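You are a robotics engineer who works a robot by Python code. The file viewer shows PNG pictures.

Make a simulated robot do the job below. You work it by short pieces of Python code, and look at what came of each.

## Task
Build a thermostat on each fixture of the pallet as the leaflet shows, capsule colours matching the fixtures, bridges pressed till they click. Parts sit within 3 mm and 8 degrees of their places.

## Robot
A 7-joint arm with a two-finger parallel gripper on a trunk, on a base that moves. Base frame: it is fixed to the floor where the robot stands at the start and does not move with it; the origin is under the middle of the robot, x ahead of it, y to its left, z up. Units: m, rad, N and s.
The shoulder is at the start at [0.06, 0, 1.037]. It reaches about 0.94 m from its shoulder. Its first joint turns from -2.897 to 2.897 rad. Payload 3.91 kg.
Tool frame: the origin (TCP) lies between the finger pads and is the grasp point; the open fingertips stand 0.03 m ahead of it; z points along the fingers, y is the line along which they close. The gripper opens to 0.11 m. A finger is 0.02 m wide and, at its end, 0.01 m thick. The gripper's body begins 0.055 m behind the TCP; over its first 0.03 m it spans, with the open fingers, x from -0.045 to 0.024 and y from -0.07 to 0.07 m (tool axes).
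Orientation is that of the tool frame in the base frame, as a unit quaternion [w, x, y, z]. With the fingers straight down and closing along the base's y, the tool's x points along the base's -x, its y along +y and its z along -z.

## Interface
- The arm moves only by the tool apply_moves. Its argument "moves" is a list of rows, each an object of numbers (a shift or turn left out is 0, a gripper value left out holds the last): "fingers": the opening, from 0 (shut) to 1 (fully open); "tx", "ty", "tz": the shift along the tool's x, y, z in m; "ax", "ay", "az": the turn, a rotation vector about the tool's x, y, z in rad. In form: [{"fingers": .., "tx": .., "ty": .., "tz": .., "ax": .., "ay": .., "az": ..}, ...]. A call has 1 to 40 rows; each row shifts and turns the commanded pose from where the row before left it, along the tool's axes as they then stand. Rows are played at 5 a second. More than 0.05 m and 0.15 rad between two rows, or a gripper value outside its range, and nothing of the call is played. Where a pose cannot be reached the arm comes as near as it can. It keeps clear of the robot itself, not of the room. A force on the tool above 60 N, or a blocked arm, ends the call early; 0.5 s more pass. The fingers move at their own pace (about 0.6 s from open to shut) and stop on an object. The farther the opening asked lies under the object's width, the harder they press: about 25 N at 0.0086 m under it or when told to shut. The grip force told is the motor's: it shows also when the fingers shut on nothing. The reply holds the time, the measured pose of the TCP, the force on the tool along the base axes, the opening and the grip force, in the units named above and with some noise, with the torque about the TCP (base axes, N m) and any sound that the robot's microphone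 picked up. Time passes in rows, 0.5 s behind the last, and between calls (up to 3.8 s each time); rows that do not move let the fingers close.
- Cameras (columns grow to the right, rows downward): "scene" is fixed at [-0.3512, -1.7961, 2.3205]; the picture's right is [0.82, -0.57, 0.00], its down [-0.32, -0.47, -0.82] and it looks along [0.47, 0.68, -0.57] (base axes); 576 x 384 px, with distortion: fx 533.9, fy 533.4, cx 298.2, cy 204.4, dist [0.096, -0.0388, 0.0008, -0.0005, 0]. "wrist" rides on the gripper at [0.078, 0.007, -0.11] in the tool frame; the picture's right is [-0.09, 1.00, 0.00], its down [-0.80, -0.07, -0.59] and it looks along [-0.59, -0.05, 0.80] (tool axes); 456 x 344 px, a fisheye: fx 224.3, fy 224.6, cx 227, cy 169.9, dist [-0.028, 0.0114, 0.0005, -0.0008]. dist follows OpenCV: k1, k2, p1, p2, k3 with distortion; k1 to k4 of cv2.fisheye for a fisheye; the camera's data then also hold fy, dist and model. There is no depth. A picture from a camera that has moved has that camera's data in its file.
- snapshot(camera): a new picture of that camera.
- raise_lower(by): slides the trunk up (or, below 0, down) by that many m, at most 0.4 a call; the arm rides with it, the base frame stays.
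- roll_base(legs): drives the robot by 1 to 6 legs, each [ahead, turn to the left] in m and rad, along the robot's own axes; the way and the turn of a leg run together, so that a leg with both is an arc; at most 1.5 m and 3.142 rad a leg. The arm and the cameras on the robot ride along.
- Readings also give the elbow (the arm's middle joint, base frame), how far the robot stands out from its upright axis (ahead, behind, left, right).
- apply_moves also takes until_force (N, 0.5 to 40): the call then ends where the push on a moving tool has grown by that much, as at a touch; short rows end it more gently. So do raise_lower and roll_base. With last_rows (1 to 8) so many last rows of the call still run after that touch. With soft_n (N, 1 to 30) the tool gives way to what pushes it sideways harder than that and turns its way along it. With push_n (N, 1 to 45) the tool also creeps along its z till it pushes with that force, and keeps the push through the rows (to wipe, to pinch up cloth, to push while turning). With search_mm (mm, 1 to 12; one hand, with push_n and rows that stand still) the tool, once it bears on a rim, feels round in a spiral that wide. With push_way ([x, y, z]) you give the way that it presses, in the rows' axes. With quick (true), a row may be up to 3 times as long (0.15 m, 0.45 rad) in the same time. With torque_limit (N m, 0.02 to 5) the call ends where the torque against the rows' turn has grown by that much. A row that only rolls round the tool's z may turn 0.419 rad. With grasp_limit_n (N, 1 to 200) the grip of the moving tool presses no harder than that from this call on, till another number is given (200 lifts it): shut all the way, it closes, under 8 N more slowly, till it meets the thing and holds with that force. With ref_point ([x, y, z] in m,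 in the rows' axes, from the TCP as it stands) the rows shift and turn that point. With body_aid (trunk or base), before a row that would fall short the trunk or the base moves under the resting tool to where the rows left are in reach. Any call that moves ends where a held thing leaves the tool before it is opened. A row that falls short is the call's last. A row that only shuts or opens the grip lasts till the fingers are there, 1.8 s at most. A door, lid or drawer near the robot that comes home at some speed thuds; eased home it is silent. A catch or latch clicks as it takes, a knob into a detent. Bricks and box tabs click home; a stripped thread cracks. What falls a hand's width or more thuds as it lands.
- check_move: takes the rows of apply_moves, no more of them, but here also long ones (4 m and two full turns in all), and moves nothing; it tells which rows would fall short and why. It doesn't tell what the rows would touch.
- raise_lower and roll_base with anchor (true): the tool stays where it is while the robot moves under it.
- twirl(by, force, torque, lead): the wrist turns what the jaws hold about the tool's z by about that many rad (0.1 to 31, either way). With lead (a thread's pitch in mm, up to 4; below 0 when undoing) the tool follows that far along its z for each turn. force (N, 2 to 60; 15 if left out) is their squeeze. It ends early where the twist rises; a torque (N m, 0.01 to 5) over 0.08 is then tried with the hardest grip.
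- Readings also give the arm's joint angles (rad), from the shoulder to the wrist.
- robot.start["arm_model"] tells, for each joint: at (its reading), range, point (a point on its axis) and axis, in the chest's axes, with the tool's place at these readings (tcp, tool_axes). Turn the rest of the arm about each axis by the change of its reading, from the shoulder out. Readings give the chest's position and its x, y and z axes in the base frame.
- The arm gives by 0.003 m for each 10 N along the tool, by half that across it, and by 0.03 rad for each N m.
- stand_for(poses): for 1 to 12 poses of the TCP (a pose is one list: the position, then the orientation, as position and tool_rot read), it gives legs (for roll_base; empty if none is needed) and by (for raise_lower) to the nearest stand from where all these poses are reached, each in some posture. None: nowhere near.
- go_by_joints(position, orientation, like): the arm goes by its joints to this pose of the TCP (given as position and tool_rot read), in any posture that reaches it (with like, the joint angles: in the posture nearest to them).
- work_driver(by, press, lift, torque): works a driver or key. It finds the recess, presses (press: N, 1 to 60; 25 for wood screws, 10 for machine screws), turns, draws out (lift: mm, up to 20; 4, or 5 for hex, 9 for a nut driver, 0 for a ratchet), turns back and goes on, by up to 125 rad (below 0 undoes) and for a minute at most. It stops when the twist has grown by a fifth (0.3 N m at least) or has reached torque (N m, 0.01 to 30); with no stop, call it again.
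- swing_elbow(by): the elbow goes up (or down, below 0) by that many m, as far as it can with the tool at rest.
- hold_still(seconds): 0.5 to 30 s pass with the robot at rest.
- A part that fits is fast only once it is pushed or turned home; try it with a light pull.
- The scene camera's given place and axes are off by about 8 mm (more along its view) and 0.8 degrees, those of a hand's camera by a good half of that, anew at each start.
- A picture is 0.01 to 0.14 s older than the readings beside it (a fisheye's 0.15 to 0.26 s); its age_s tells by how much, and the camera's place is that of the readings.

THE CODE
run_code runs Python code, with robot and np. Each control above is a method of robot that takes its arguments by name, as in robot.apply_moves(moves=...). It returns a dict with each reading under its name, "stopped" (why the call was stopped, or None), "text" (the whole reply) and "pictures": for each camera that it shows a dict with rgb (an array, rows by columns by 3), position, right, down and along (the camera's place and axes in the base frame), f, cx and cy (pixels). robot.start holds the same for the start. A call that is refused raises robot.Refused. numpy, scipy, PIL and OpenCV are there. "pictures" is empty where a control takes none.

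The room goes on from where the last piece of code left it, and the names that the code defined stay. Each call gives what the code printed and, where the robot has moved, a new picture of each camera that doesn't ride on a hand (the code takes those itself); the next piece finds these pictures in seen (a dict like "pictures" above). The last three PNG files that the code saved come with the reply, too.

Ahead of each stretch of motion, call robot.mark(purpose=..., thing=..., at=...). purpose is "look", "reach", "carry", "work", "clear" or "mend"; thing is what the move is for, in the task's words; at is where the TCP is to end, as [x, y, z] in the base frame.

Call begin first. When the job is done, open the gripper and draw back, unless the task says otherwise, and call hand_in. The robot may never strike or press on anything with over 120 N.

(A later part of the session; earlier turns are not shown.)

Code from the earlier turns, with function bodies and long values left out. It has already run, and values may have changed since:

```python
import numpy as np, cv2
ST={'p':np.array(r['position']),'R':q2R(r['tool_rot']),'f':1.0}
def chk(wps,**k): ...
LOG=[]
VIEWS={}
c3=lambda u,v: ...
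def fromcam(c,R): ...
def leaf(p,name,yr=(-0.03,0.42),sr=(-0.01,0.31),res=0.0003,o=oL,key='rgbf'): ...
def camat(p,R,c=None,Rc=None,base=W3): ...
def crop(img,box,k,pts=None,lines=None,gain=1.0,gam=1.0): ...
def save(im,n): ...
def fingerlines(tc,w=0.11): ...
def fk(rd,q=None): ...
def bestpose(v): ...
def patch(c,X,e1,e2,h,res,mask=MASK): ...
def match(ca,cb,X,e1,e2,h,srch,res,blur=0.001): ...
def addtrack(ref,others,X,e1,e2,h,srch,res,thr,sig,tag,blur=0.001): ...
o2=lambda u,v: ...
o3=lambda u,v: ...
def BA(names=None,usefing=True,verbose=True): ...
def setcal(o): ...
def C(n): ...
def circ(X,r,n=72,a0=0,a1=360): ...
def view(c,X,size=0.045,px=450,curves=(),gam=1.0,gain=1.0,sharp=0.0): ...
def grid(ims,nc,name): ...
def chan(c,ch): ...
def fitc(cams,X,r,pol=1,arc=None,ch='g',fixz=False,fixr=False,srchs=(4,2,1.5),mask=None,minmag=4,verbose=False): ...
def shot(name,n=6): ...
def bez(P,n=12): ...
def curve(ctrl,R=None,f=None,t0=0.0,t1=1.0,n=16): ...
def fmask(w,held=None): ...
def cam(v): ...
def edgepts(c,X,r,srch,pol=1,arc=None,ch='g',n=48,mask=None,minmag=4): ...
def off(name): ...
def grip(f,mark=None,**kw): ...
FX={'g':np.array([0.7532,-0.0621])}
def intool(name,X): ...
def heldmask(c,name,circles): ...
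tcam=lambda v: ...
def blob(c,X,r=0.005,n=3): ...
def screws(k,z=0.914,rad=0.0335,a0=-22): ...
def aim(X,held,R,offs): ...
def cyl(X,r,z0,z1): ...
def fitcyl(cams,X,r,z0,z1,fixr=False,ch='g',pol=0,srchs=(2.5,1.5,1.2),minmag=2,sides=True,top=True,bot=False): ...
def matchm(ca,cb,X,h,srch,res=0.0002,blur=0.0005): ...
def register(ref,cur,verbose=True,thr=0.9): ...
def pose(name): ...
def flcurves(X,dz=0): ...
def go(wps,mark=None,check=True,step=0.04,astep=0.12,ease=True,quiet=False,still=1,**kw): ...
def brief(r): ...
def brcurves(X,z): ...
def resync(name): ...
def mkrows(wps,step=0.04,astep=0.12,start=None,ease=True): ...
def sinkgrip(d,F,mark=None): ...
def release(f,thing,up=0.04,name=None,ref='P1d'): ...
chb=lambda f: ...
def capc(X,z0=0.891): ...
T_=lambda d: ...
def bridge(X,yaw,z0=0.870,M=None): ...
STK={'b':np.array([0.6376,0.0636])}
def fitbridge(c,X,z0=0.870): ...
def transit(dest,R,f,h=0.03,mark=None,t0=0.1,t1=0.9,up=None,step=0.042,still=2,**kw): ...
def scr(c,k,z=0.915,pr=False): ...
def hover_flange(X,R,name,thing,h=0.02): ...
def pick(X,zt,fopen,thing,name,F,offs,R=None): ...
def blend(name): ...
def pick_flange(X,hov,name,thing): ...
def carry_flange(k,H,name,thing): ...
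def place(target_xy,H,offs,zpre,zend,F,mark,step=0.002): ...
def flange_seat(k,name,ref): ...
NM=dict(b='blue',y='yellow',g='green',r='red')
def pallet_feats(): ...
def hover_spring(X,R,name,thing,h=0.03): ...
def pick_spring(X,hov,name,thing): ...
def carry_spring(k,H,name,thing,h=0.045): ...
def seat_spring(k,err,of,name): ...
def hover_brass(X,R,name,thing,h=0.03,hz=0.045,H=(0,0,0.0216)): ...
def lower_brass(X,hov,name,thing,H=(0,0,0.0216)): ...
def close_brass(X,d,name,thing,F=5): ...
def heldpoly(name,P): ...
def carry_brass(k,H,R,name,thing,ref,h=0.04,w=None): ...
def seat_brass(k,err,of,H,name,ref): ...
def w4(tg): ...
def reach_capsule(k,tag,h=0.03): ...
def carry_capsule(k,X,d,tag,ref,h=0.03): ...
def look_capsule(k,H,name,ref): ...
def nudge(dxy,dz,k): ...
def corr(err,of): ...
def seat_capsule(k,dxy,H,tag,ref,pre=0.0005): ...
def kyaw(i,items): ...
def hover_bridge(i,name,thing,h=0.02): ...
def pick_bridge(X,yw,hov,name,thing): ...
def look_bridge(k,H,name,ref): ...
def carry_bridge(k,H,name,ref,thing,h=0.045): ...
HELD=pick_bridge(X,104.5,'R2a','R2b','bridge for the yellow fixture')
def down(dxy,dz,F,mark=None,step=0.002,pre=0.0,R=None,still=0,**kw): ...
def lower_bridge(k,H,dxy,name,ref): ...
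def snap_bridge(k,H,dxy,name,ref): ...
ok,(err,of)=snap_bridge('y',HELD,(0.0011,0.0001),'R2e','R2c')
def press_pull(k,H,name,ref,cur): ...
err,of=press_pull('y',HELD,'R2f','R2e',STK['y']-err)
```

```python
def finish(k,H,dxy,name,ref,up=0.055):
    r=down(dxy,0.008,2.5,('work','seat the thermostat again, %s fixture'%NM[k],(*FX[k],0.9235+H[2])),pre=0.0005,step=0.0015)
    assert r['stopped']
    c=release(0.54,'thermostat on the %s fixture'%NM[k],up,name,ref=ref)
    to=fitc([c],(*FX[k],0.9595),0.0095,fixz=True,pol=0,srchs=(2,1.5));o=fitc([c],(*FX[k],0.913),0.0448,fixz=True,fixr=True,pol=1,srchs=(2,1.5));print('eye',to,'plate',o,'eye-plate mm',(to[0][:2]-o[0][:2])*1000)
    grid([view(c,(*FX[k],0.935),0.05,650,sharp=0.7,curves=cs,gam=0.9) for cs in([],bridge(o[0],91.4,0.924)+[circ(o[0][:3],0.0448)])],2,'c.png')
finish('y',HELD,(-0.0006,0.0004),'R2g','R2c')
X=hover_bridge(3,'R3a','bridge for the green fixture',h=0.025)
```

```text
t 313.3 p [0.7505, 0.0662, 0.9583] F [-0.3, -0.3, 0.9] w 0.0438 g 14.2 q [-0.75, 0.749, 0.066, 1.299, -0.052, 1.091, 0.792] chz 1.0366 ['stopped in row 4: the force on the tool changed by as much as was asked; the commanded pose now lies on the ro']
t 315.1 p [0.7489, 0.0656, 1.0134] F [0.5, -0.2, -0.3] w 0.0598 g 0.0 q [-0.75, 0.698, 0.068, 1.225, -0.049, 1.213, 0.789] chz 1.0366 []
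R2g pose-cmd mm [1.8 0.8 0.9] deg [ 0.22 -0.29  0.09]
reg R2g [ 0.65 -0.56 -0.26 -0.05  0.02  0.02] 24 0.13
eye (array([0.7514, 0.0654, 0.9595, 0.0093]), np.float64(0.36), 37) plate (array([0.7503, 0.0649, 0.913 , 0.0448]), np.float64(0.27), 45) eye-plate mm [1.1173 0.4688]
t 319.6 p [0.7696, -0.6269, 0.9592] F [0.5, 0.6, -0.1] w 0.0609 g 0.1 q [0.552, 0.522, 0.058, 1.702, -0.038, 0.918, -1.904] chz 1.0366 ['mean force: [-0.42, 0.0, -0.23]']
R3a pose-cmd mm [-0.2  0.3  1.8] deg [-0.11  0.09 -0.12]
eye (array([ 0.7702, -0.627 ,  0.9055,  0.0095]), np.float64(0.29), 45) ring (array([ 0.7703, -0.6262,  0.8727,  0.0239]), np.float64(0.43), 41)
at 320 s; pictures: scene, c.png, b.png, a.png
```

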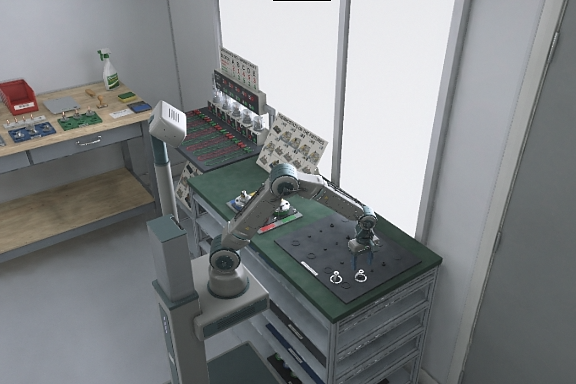

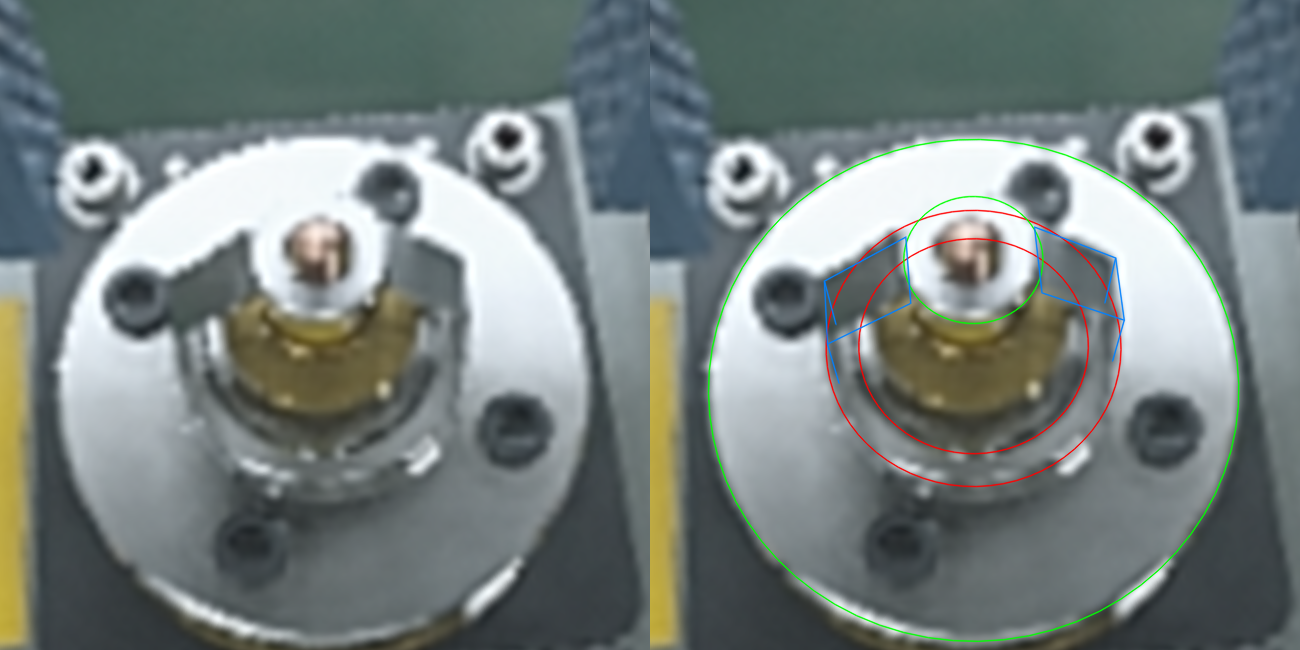

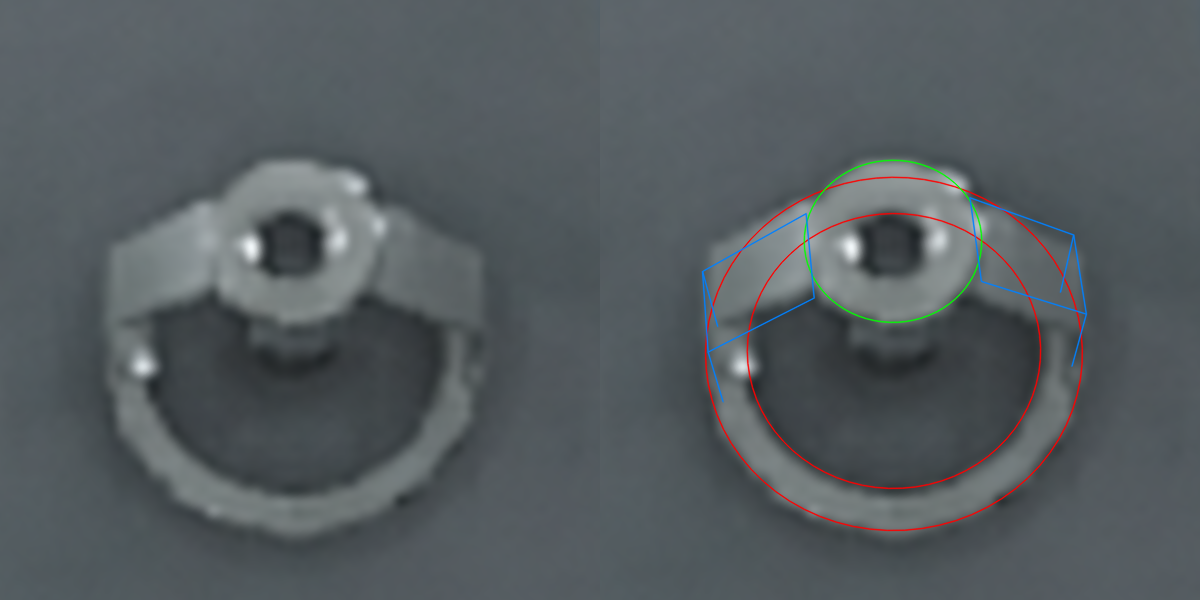

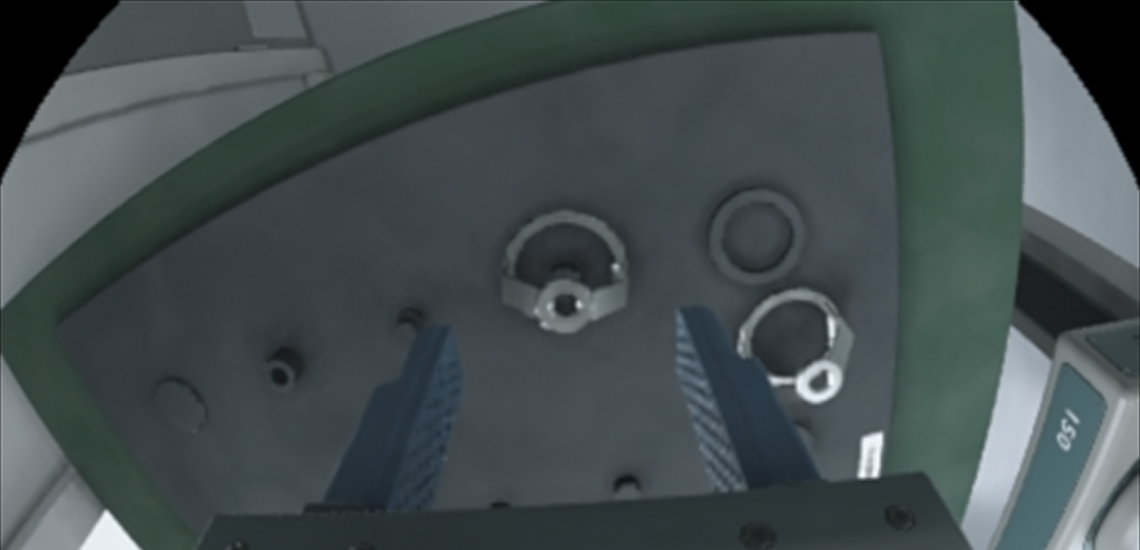

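```python
HELD=pick_bridge(X,165.2,'R3a','R3b','bridge for the green fixture')
err,of=carry_bridge('g',HELD,'R3c','C2g','bridge to the green fixture',h=0.03)
```

```text
t 322.5 p [0.7698, -0.6263, 0.9053] F [0.2, -0.3, 0.9] w 0.044 g 7.3 q [0.534, 0.604, 0.037, 1.74, -0.024, 0.798, -1.803] chz 1.0366 ['mean force: [0.09, -0.04, 0.13]']
R3b pose-cmd mm [0.6 0.8 1.5] deg [ 0.16  0.02 -0.14]
eye (array([ 0.7697, -0.6275,  0.9055,  0.0095]), np.float64(0.27), 41) ring (array([ 0.7697, -0.6274,  0.8727,  0.0235]), np.float64(0.23), 26)
[ 0.7704 -0.6261  0.9052] [ 0.0015  0.0004 -0.0003] [0.0015 0.0003 0.0325]
t 327.0 p [0.7562, -0.0631, 1.0078] F [-0.7, -0.1, 0.2] w 0.0438 g 14.5 q [-0.576, 0.497, 0.049, 1.588, -0.026, 1.051, 0.604] chz 1.037 ['mean force: [0.24, 0.16, -0.17]']
R3c pose-cmd mm [1.9 0.1 1.4] deg [ 0.23 -0.18 -0.13]
reg R3c [-0.11  0.13  0.99  0.05  0.   -0.03] 16 0.15
ring bottom [ 0.7555 -0.0628  0.9739] err mm [-0.8482  0.2046] off [1.7423 0.2173 2.3986]
at 327 s; pictures: scene, a.png, b.png
```

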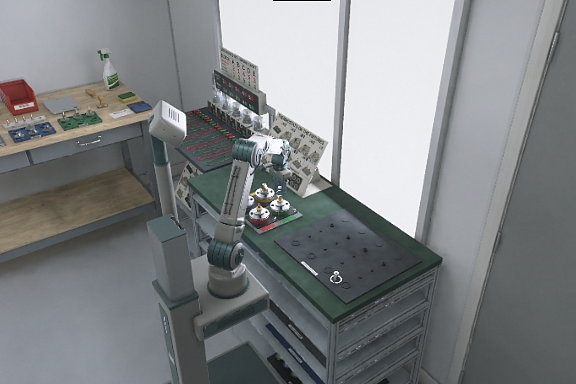

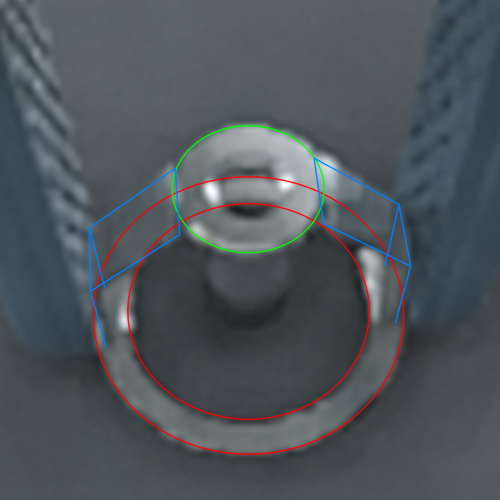

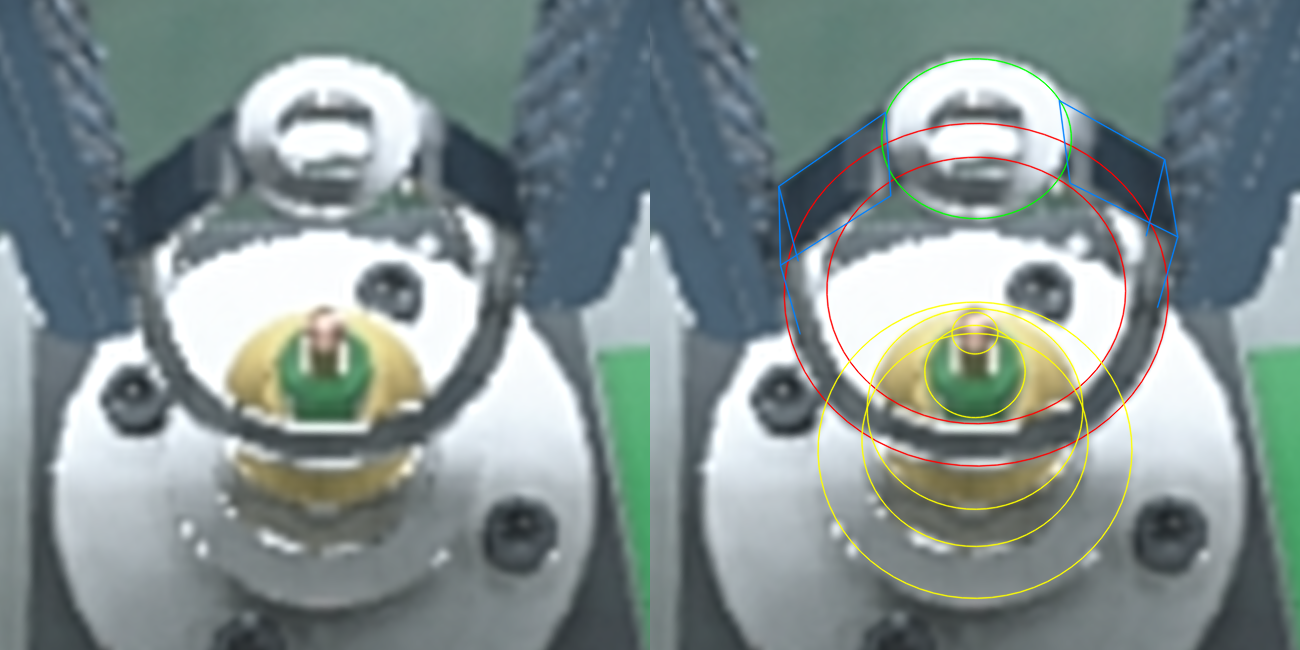

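```python
err,of=lower_bridge('g',HELD,corr(err,of),'R3d','R3c')
```

```text
t 329.0 p [0.7566, -0.0622, 0.9745] F [0.0, 0.1, -0.8] w 0.0438 g 14.2 q [-0.576, 0.536, 0.049, 1.634, -0.03, 0.969, 0.606] chz 1.037 []
R3d pose-cmd mm [1.2 0.3 1.6] deg [ 0.2  -0.15 -0.09]
reg R3d [ 0.53  0.6   1.85  0.02 -0.   -0.04] 16 0.16
ring bottom [ 0.7551 -0.0623  0.94  ] err mm [-0.4475 -0.2659] off [1.6905 0.9086 3.4908]
at 329 s; pictures: scene, b.png
```

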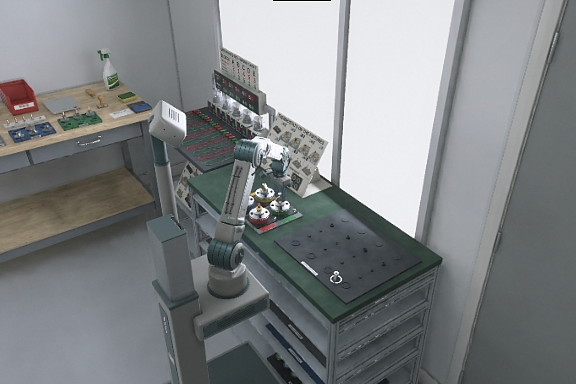

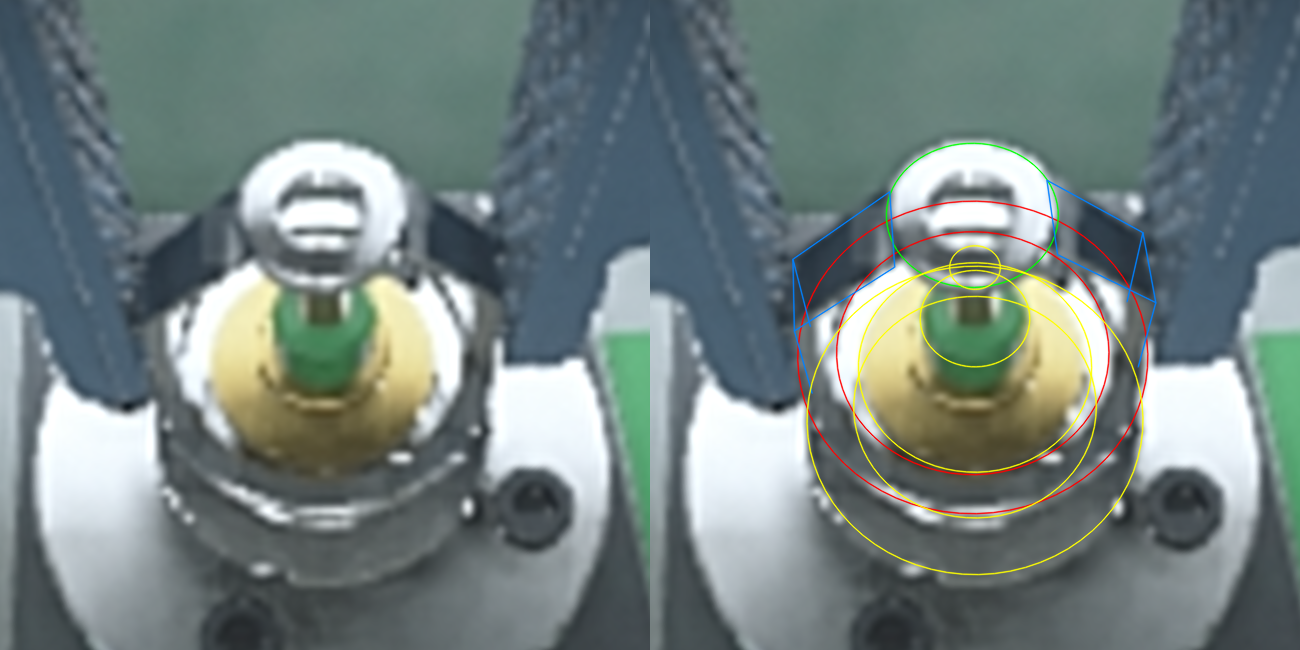

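```python
ok,(err,of)=snap_bridge('g',HELD,(-0.0003,-0.0002),'R3e','R3c');print(ok)
assert ok
err,of=press_pull('g',HELD,'R3f','R3e',STK['g']-err)
```

```text
t 332.0 p [0.756, -0.0638, 0.9602] F [-0.2, 0.4, 0.9] w 0.0438 g 14.1 q [-0.576, 0.553, 0.047, 1.646, -0.03, 0.937, 0.607] chz 1.037 ['stopped in row 12: the force on the tool changed by as much as was asked; the commanded pose now lies on the r']
R3e pose-cmd mm [ 1.9  0.3 -0.1] deg [ 0.27 -0.16 -0.15]
reg R3e [ 0.02  0.34  0.41 -0.01 -0.02 -0.01] 14 0.15
ring bottom [ 0.7551 -0.0628  0.925 ] err mm [-0.4013  0.1534] off [1.9242 0.6607 0.3031]
False
Traceback (most recent call last):
  File "code103", line 3, in <module>
    assert ok
           ^^
AssertionError
at 332 s; pictures: scene, b.png
```

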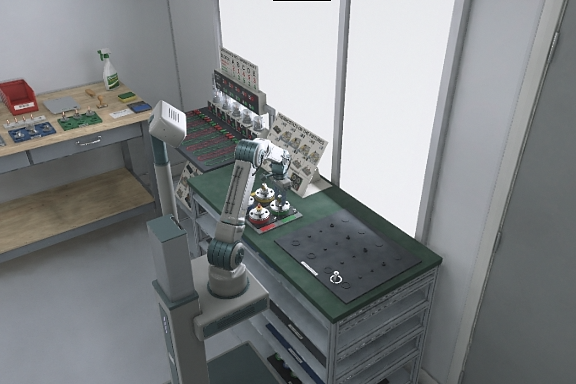

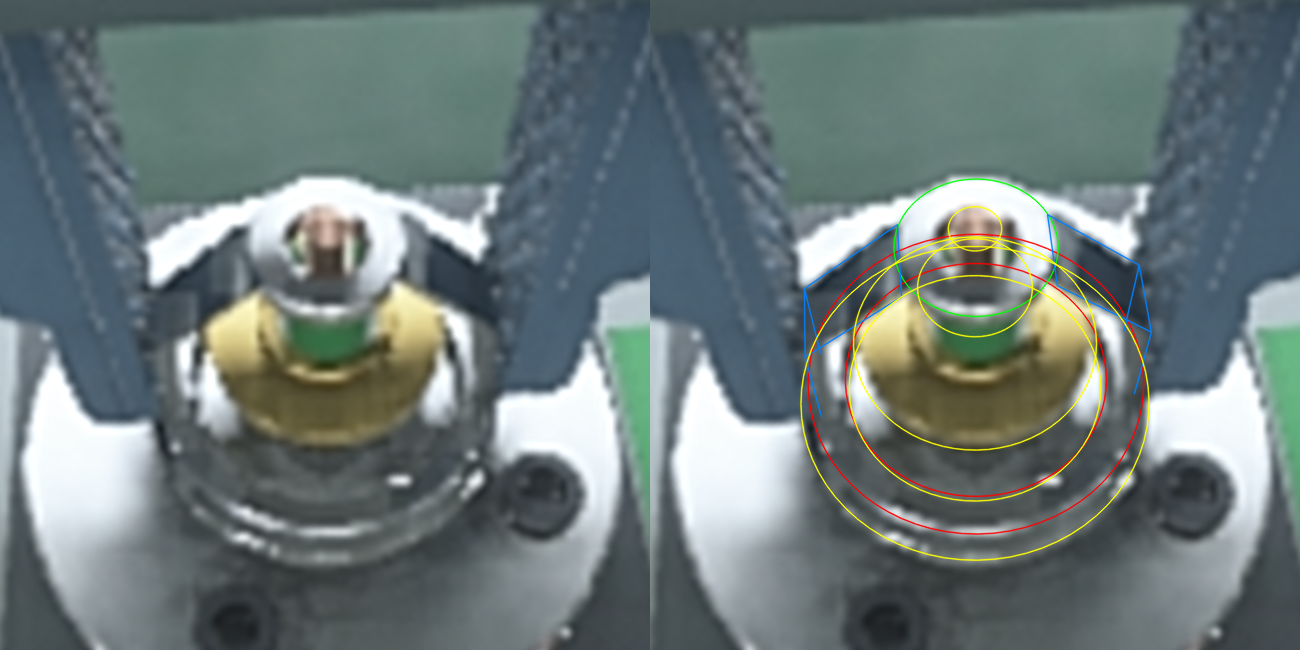

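```python
r=down((0,0),0.007,13,('work','press the bridge till it clicks, green fixture'),step=0.00125)
print('snap' in r['text'])
```

```text
t 333.3 p [0.755, -0.0629, 0.9587] F [0.0, -0.8, 11.1] w 0.0438 g 14.4 q [-0.578, 0.557, 0.047, 1.648, -0.03, 0.932, 0.607] chz 1.0371 ['heard: snap']
True
at 333 s; pictures: scene
```

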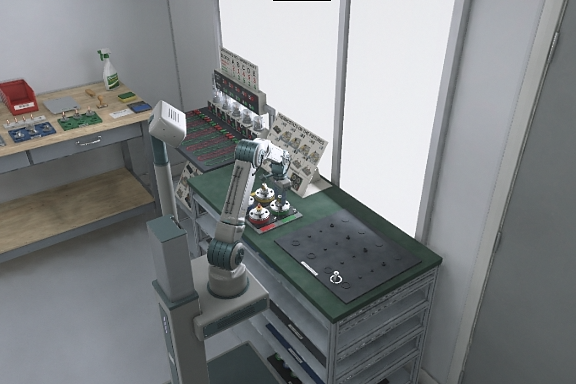

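```python
def pull(k,H,name,ref,cur):
    d=(FX[k]-cur)*0.9;zt=0.9235+H[2]+0.004
    go([(np.r_[ST['p'][:2],zt-0.002],None,None),(np.r_[ST['p'][:2]+d,zt],None,None)],('work','light pull on the bridge, %s fixture'%NM[k]),step=0.002,ease=False,still=3,until_force=4)
    shot(name);heldmask(None,name,[(H,0.027),((0,0,0),0.011)]);c=register(ref,name)
    p,R=pose(name);b=p+R@H
    o=fitc([c],(*FX[k],0.913),0.0448,fixz=True,fixr=True,pol=1,srchs=(2,1.5))
    print('ring bottom',b,'plate',o,'to centre mm',(FX[k]-b[:2])*1000,'off',(p-ST['p'])*1000)
    save(np.hstack([crop(VIEWS[n]['rgbf'],(180,90,275,185),6) for n in(ref,name)]),'a.png')
    return FX[k]-b[:2],p-ST['p']
err,of=pull('g',HELD,'R3f','R3e',STK['g']-err)
```

```text
t 335.3 p [0.7548, -0.0651, 0.9613] F [-0.4, -0.3, -0.6] w 0.0438 g 14.0 q [-0.578, 0.548, 0.049, 1.649, -0.03, 0.941, 0.609] chz 1.037 ['mean force: [-0.29, -0.04, -1.42]']
R3f pose-cmd mm [ 1.7 -0.4 -0.9] deg [ 0.22 -0.17 -0.13]
reg R3f [0.01 0.91 0.11 0.04 0.01 0.03] 18 0.08
ring bottom [ 0.7532 -0.0626  0.9267] plate (array([ 0.7527, -0.062 ,  0.913 ,  0.0448]), np.float64(0.35), 26) to centre mm [0.0604 0.1836] off [ 1.6903  0.5083 -0.8395]
at 335 s; pictures: scene, a.png
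```

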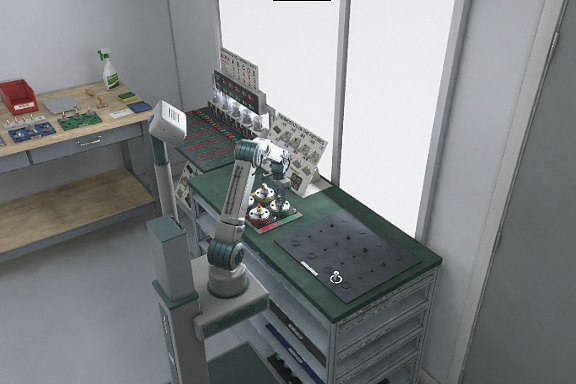

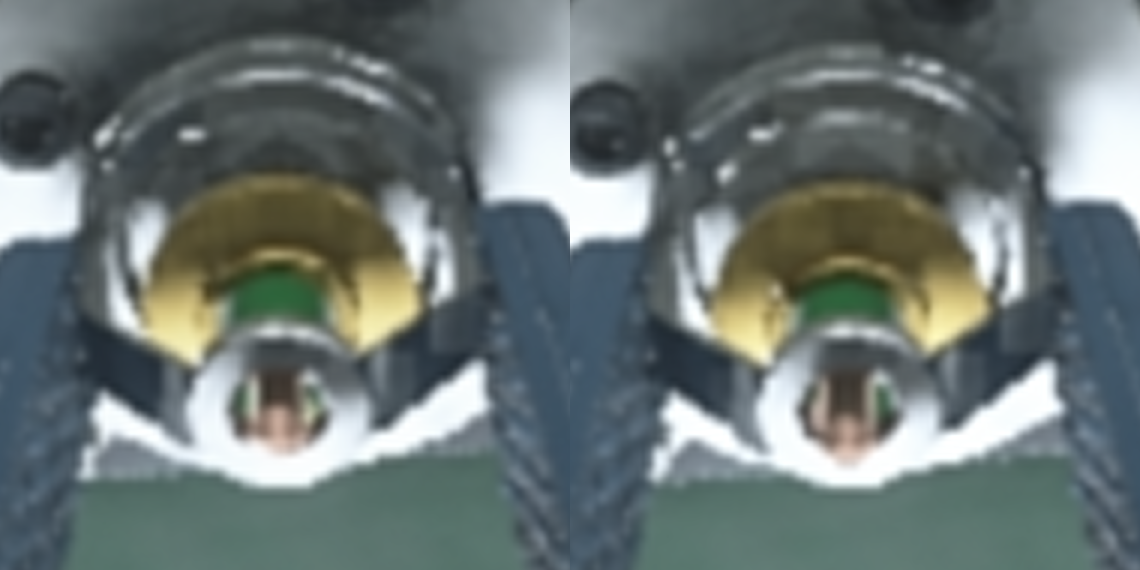

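```python
finish('g',HELD,(-0.0004,0.0002),'R3g','R3c')
X=hover_bridge(2,'R4a','bridge for the red fixture',h=0.025)
```

```text
t 336.9 p [0.7555, -0.0626, 0.9591] F [0.2, -0.5, 1.6] w 0.0438 g 14.2 q [-0.579, 0.552, 0.047, 1.653, -0.031, 0.934, 0.609] chz 1.037 ['stopped in row 5: the force on the tool changed by as much as was asked; the commanded pose now lies on the ro']
t 338.7 p [0.7541, -0.063, 1.0139] F [-0.5, -0.4, -0.1] w 0.06 g 0.1 q [-0.578, 0.485, 0.051, 1.59, -0.026, 1.061, 0.607] chz 1.037 []
R3g pose-cmd mm [ 1.6  0.6 -0.1] deg [ 0.26 -0.2  -0.1 ]
reg R3g [ 0.06  0.05  0.72 -0.01  0.    0.01] 20 0.11
eye (array([ 0.7535, -0.0625,  0.9595,  0.0094]), np.float64(0.42), 38) plate (array([ 0.753 , -0.062 ,  0.913 ,  0.0448]), np.float64(0.27), 45) eye-plate mm [ 0.4619 -0.511 ]
t 342.4 p [0.684, -0.5808, 0.9571] F [-0.1, 0.5, -0.4] w 0.0608 g 0.0 q [0.168, 0.339, -0.403, 2.053, 0.192, 0.785, 0.307] chz 1.037 ['mean force: [-0.04, 0.25, -0.37]']
R4a pose-cmd mm [ 0.6 -0.3 -1.1] deg [ 0.22 -0.11  0.25]
eye (array([ 0.6829, -0.5787,  0.9055,  0.0096]), np.float64(0.15), 40) ring (array([ 0.6834, -0.579 ,  0.8727,  0.0235]), np.float64(0.33), 37)
at 342 s; pictures: scene, c.png, b.png, a.png
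```

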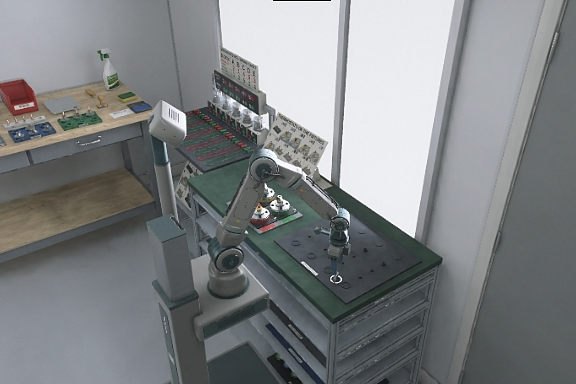

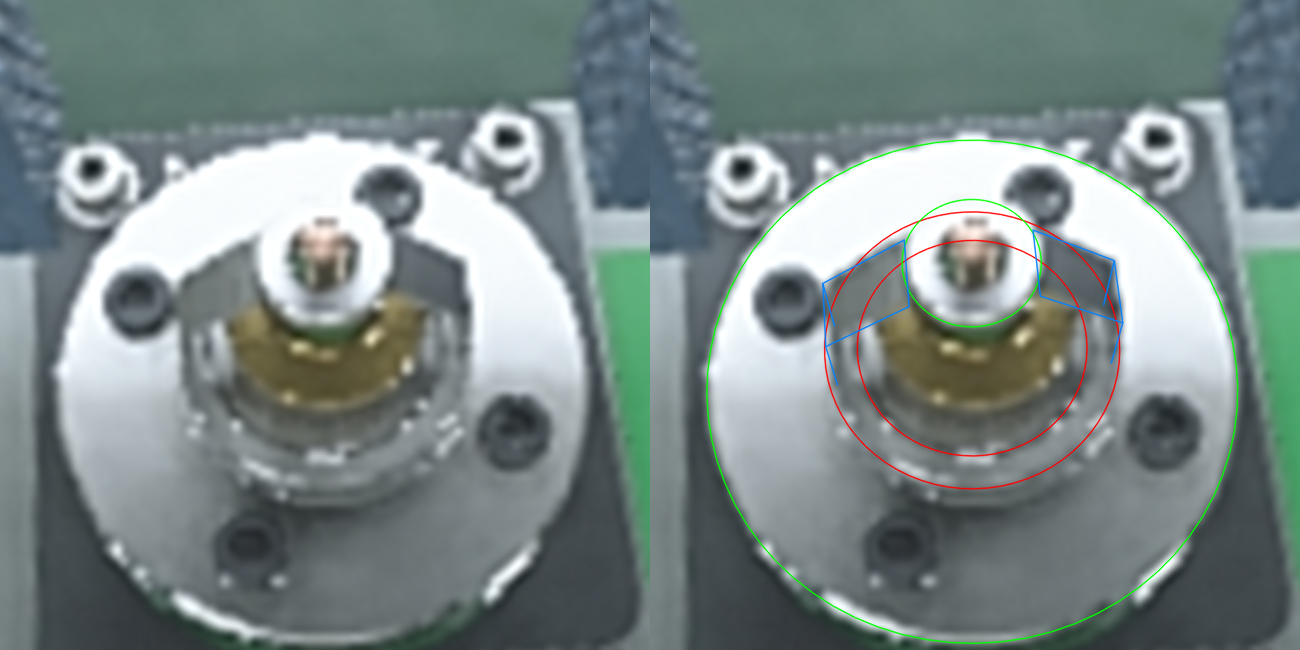

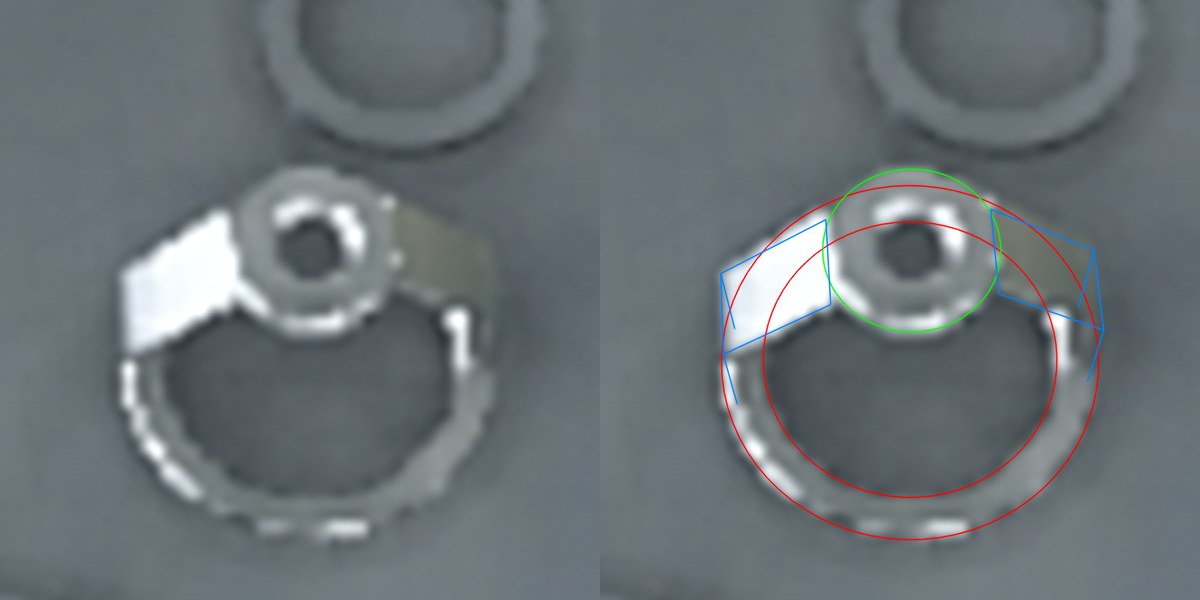

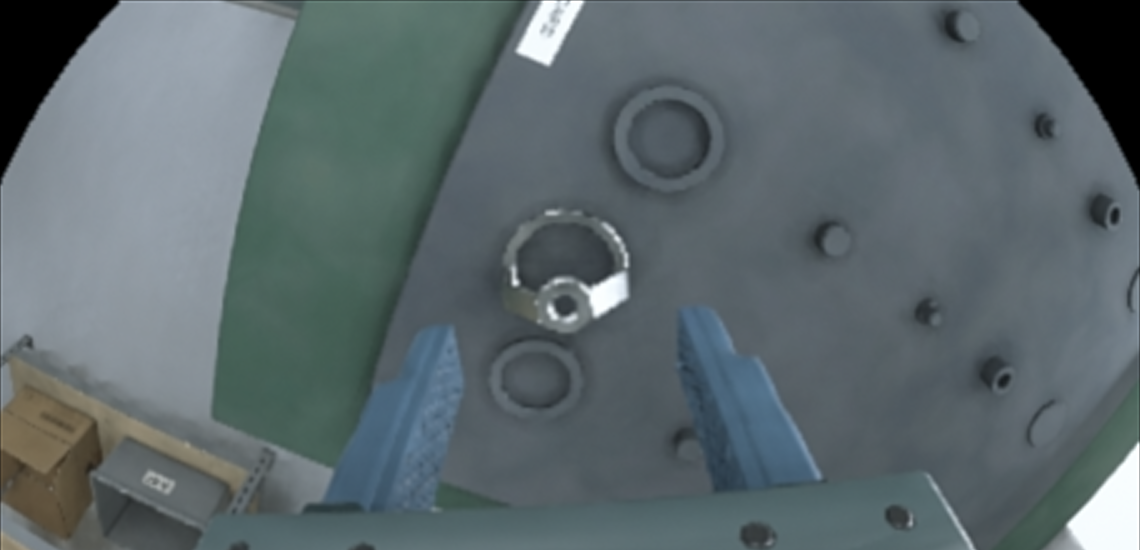

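```python
HELD=pick_bridge(X,33.2,'R4a','R4b','bridge for the red fixture')
err,of=carry_bridge('r',HELD,'R4c','C4g','bridge to the red fixture',h=0.03)
```

```text
t 345.2 p [0.6846, -0.5788, 0.9071] F [-0.5, 0.1, -0.2] w 0.044 g 7.1 q [0.206, 0.433, -0.361, 2.096, 0.255, 0.653, 0.246] chz 1.037 ['mean force: [0.14, -0.04, 0.09]']
R4b pose-cmd mm [ 1.7  0.8 -0.1] deg [ 0.24 -0.15  0.  ]
eye (array([ 0.6848, -0.5789,  0.9055,  0.0096]), np.float64(0.37), 45) ring (array([ 0.6852, -0.5791,  0.8727,  0.0238]), np.float64(0.18), 27)
[ 0.6839 -0.578   0.9065] [-0.0012  0.0003  0.001 ] [-0.0016  0.0004  0.0338]
t 349.3 p [0.64, -0.0656, 1.0091] F [-0.4, 0.2, -0.3] w 0.0439 g 14.1 q [-0.593, 0.284, 0.194, 1.927, -0.068, 0.935, 0.789] chz 1.037 ['mean force: [0.0, -0.23, -0.37]']
R4c pose-cmd mm [1.1 0.4 0.4] deg [ 0.01 -0.12 -0.02]
reg R4c [0.35 0.45 2.02 0.03 0.   0.01] 13 0.13
ring bottom [ 0.6417 -0.0653  0.9739] err mm [-0.5488 -0.2328] off [1.4737 0.8116 2.4063]
at 349 s; pictures: scene, a.png, b.png
```

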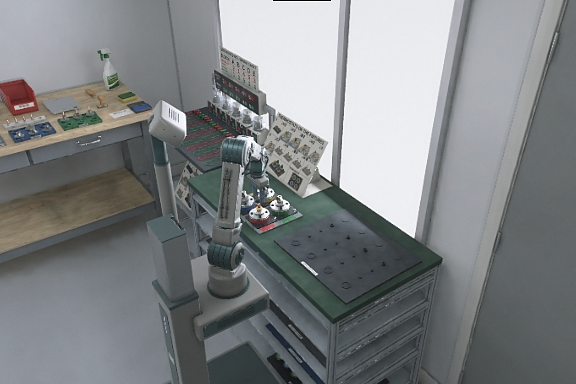

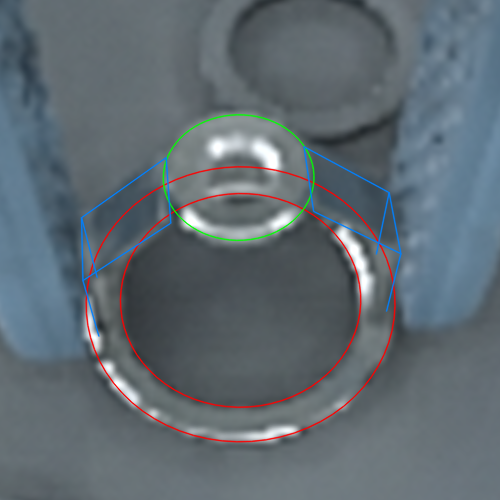

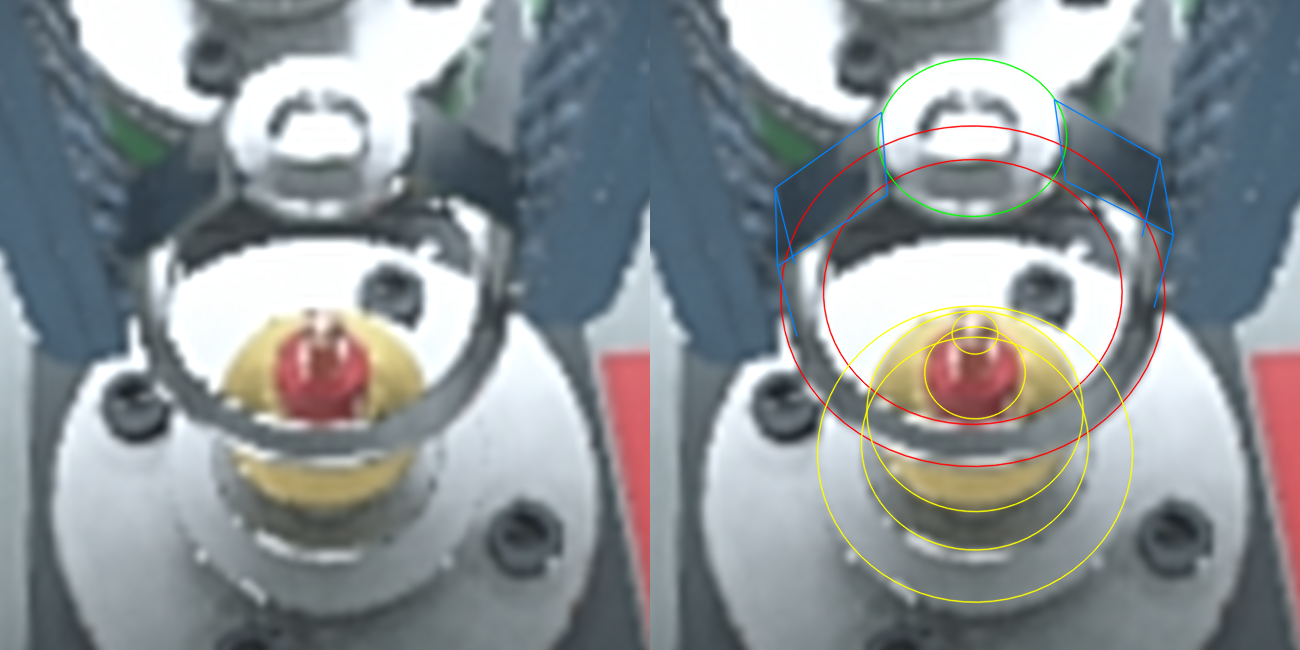

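```python
STK['r']=np.array([0.6409,-0.0653])
err,of=lower_bridge('r',HELD,(-0.0006,0.0001),'R4d','R4c')
```

```text
t 351.4 p [0.6399, -0.0654, 0.9723] F [0.0, 0.0, -0.1] w 0.0439 g 14.4 q [-0.602, 0.339, 0.187, 1.972, -0.086, 0.836, 0.806] chz 1.037 []
R4d pose-cmd mm [ 1.2  1.1 -1.4] deg [ 0.02 -0.12 -0.02]
reg R4d [-0.12 -0.59  1.36 -0.02  0.04  0.  ] 13 0.17
ring bottom [ 0.6407 -0.0655  0.9364] err mm [0.1731 0.1904] off [ 1.0758  0.516  -0.0539]
at 351 s; pictures: scene, b.png
```

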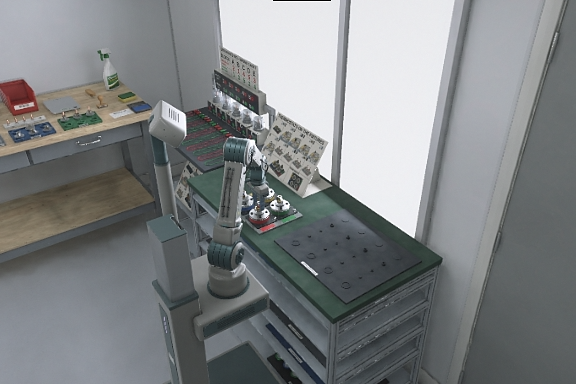

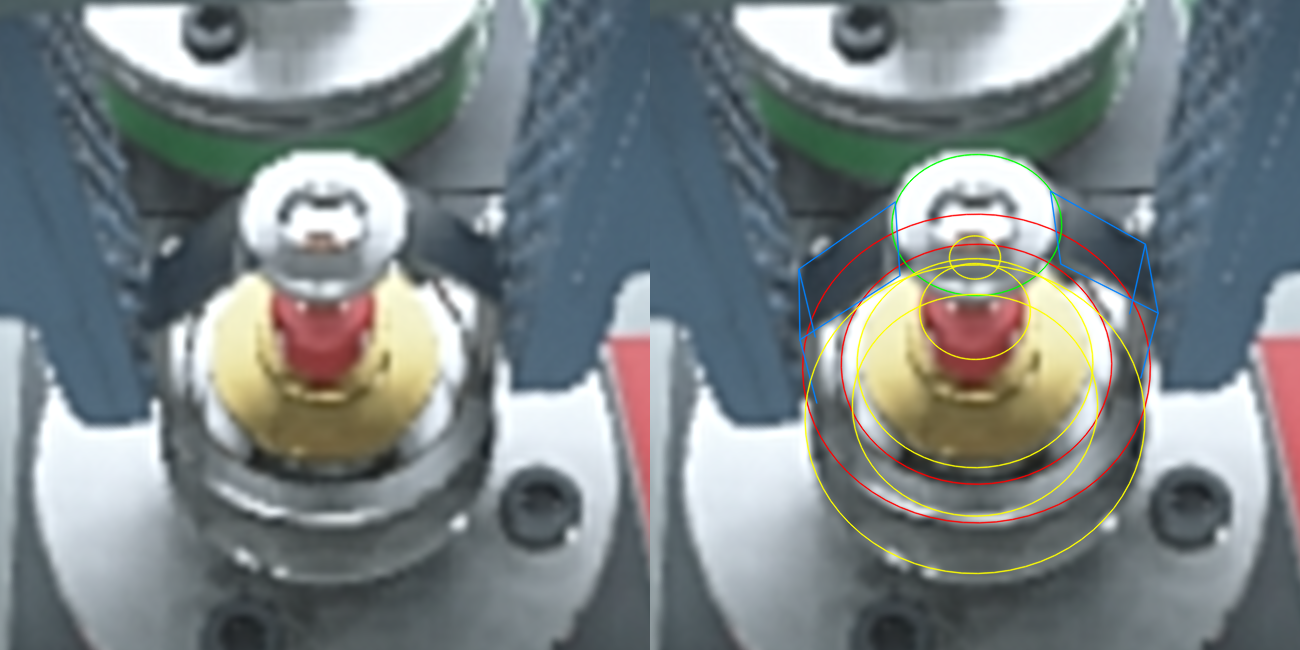

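```python
ok,(err,of)=snap_bridge('r',HELD,(0.0001,0.0002),'R4e','R4c');print(ok)
assert ST['p'][2]-HELD[2]<0.9258
r=down((0,0),0.0055 if ok else 0.007,13,('work','press the bridge home, red fixture'),step=0.00125)
ok=ok or 'snap' in r['text'];print(ok);assert ok
err,of=pull('r',HELD,'R4f','R4e',STK['r']-err)
```

```text
t 354.0 p [0.6408, -0.064, 0.961] F [-0.6, 0.1, -0.6] w 0.0439 g 14.5 q [-0.604, 0.358, 0.187, 1.979, -0.091, 0.812, 0.812] chz 1.0371 ['stopped in row 10: the force on the tool changed by as much as was asked; the commanded pose now lies on the r']
R4e pose-cmd mm [2.1 1.9 0.1] deg [-0.   -0.13 -0.01]
reg R4e [-0.24 -0.76  1.66  0.01  0.03 -0.01] 13 0.2
ring bottom [ 0.6417 -0.0647  0.9259] err mm [-0.773  -0.5982] off [1.9103 1.0927 1.7399]
False
t 355.5 p [0.6399, -0.0648, 0.96] F [-0.2, -0.9, 12.1] w 0.0439 g 13.9 q [-0.606, 0.36, 0.185, 1.983, -0.093, 0.801, 0.813] chz 1.0375 ['heard: snap']
True
t 357.5 p [0.6396, -0.0649, 0.9647] F [0.2, 0.2, -1.0] w 0.0439 g 14.4 q [-0.604, 0.349, 0.187, 1.981, -0.089, 0.819, 0.812] chz 1.0371 ['mean force: [0.12, 0.22, -1.21]']
R4f pose-cmd mm [ 1.9  1.6 -0. ] deg [ 0.04 -0.09 -0.03]
reg R4f [0.11 0.16 1.49 0.01 0.02 0.03] 15 0.08
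ring bottom [ 0.6399 -0.0648  0.9289] plate (array([ 0.6389, -0.0653,  0.913 ,  0.0448]), np.float64(0.36), 29) to centre mm [-0.266  -0.7744] off [1.9881 1.7563 1.4468]
at 358 s; pictures: scene, b.png, a.png
```

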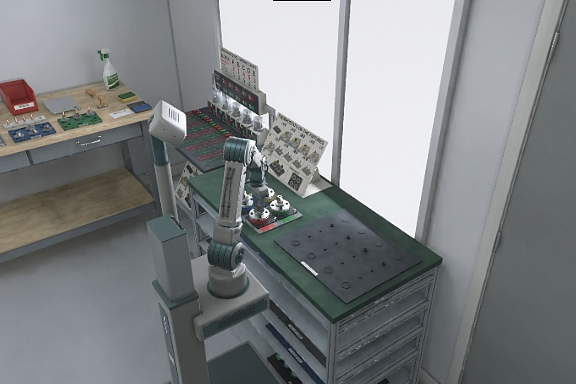

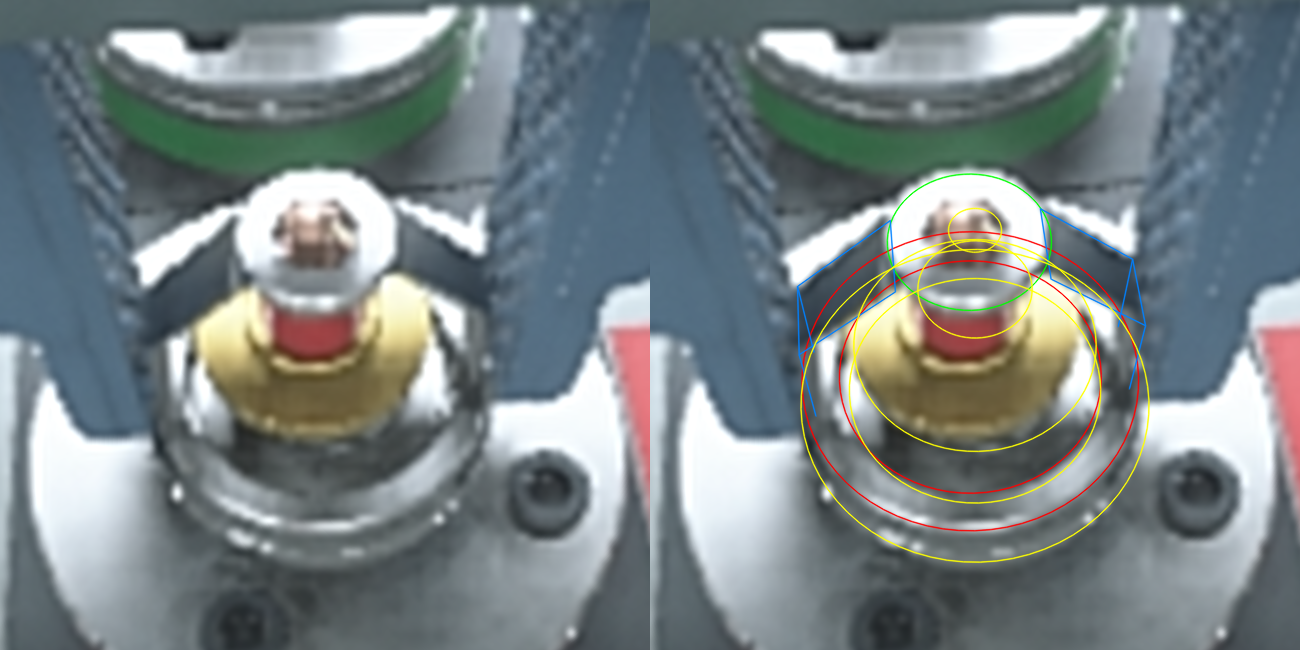

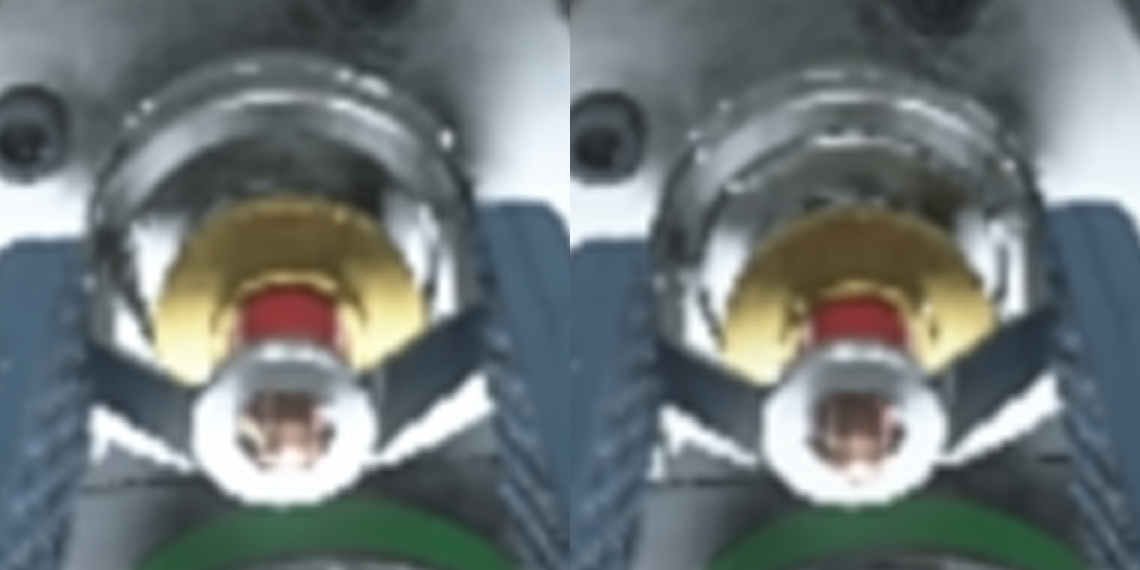

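```python
finish('r',HELD,(-0.0011,-0.0005),'R4g','R4c')
c=C('R4g');save(crop(c['rgbf'],(0,0,456,220),3),'a.png')
```

```text
t 359.3 p [0.6362, -0.0654, 0.9592] F [0.3, -0.6, 0.2] w 0.0439 g 14.2 q [-0.606, 0.354, 0.185, 1.991, -0.091, 0.803, 0.815] chz 1.0371 ['stopped in row 6: the force on the tool changed by as much as was asked; the commanded pose now lies on the ro']
t 361.1 p [0.6358, -0.0645, 1.0148] F [-0.2, 0.2, -1.3] w 0.0598 g 0.1 q [-0.597, 0.269, 0.197, 1.929, -0.066, 0.948, 0.796] chz 1.0371 []
R4g pose-cmd mm [-0.2  2.1  0.6] deg [ 0.07 -0.13 -0.01]
reg R4g [ 0.15 -0.36  0.97  0.   -0.01  0.04] 19 0.11
eye (array([ 0.6387, -0.066 ,  0.9595,  0.0094]), np.float64(0.34), 39) plate (array([ 0.6392, -0.0655,  0.913 ,  0.0448]), np.float64(0.35), 46) eye-plate mm [-0.4573 -0.4271]
at 361 s; pictures: scene, c.png, a.png
```

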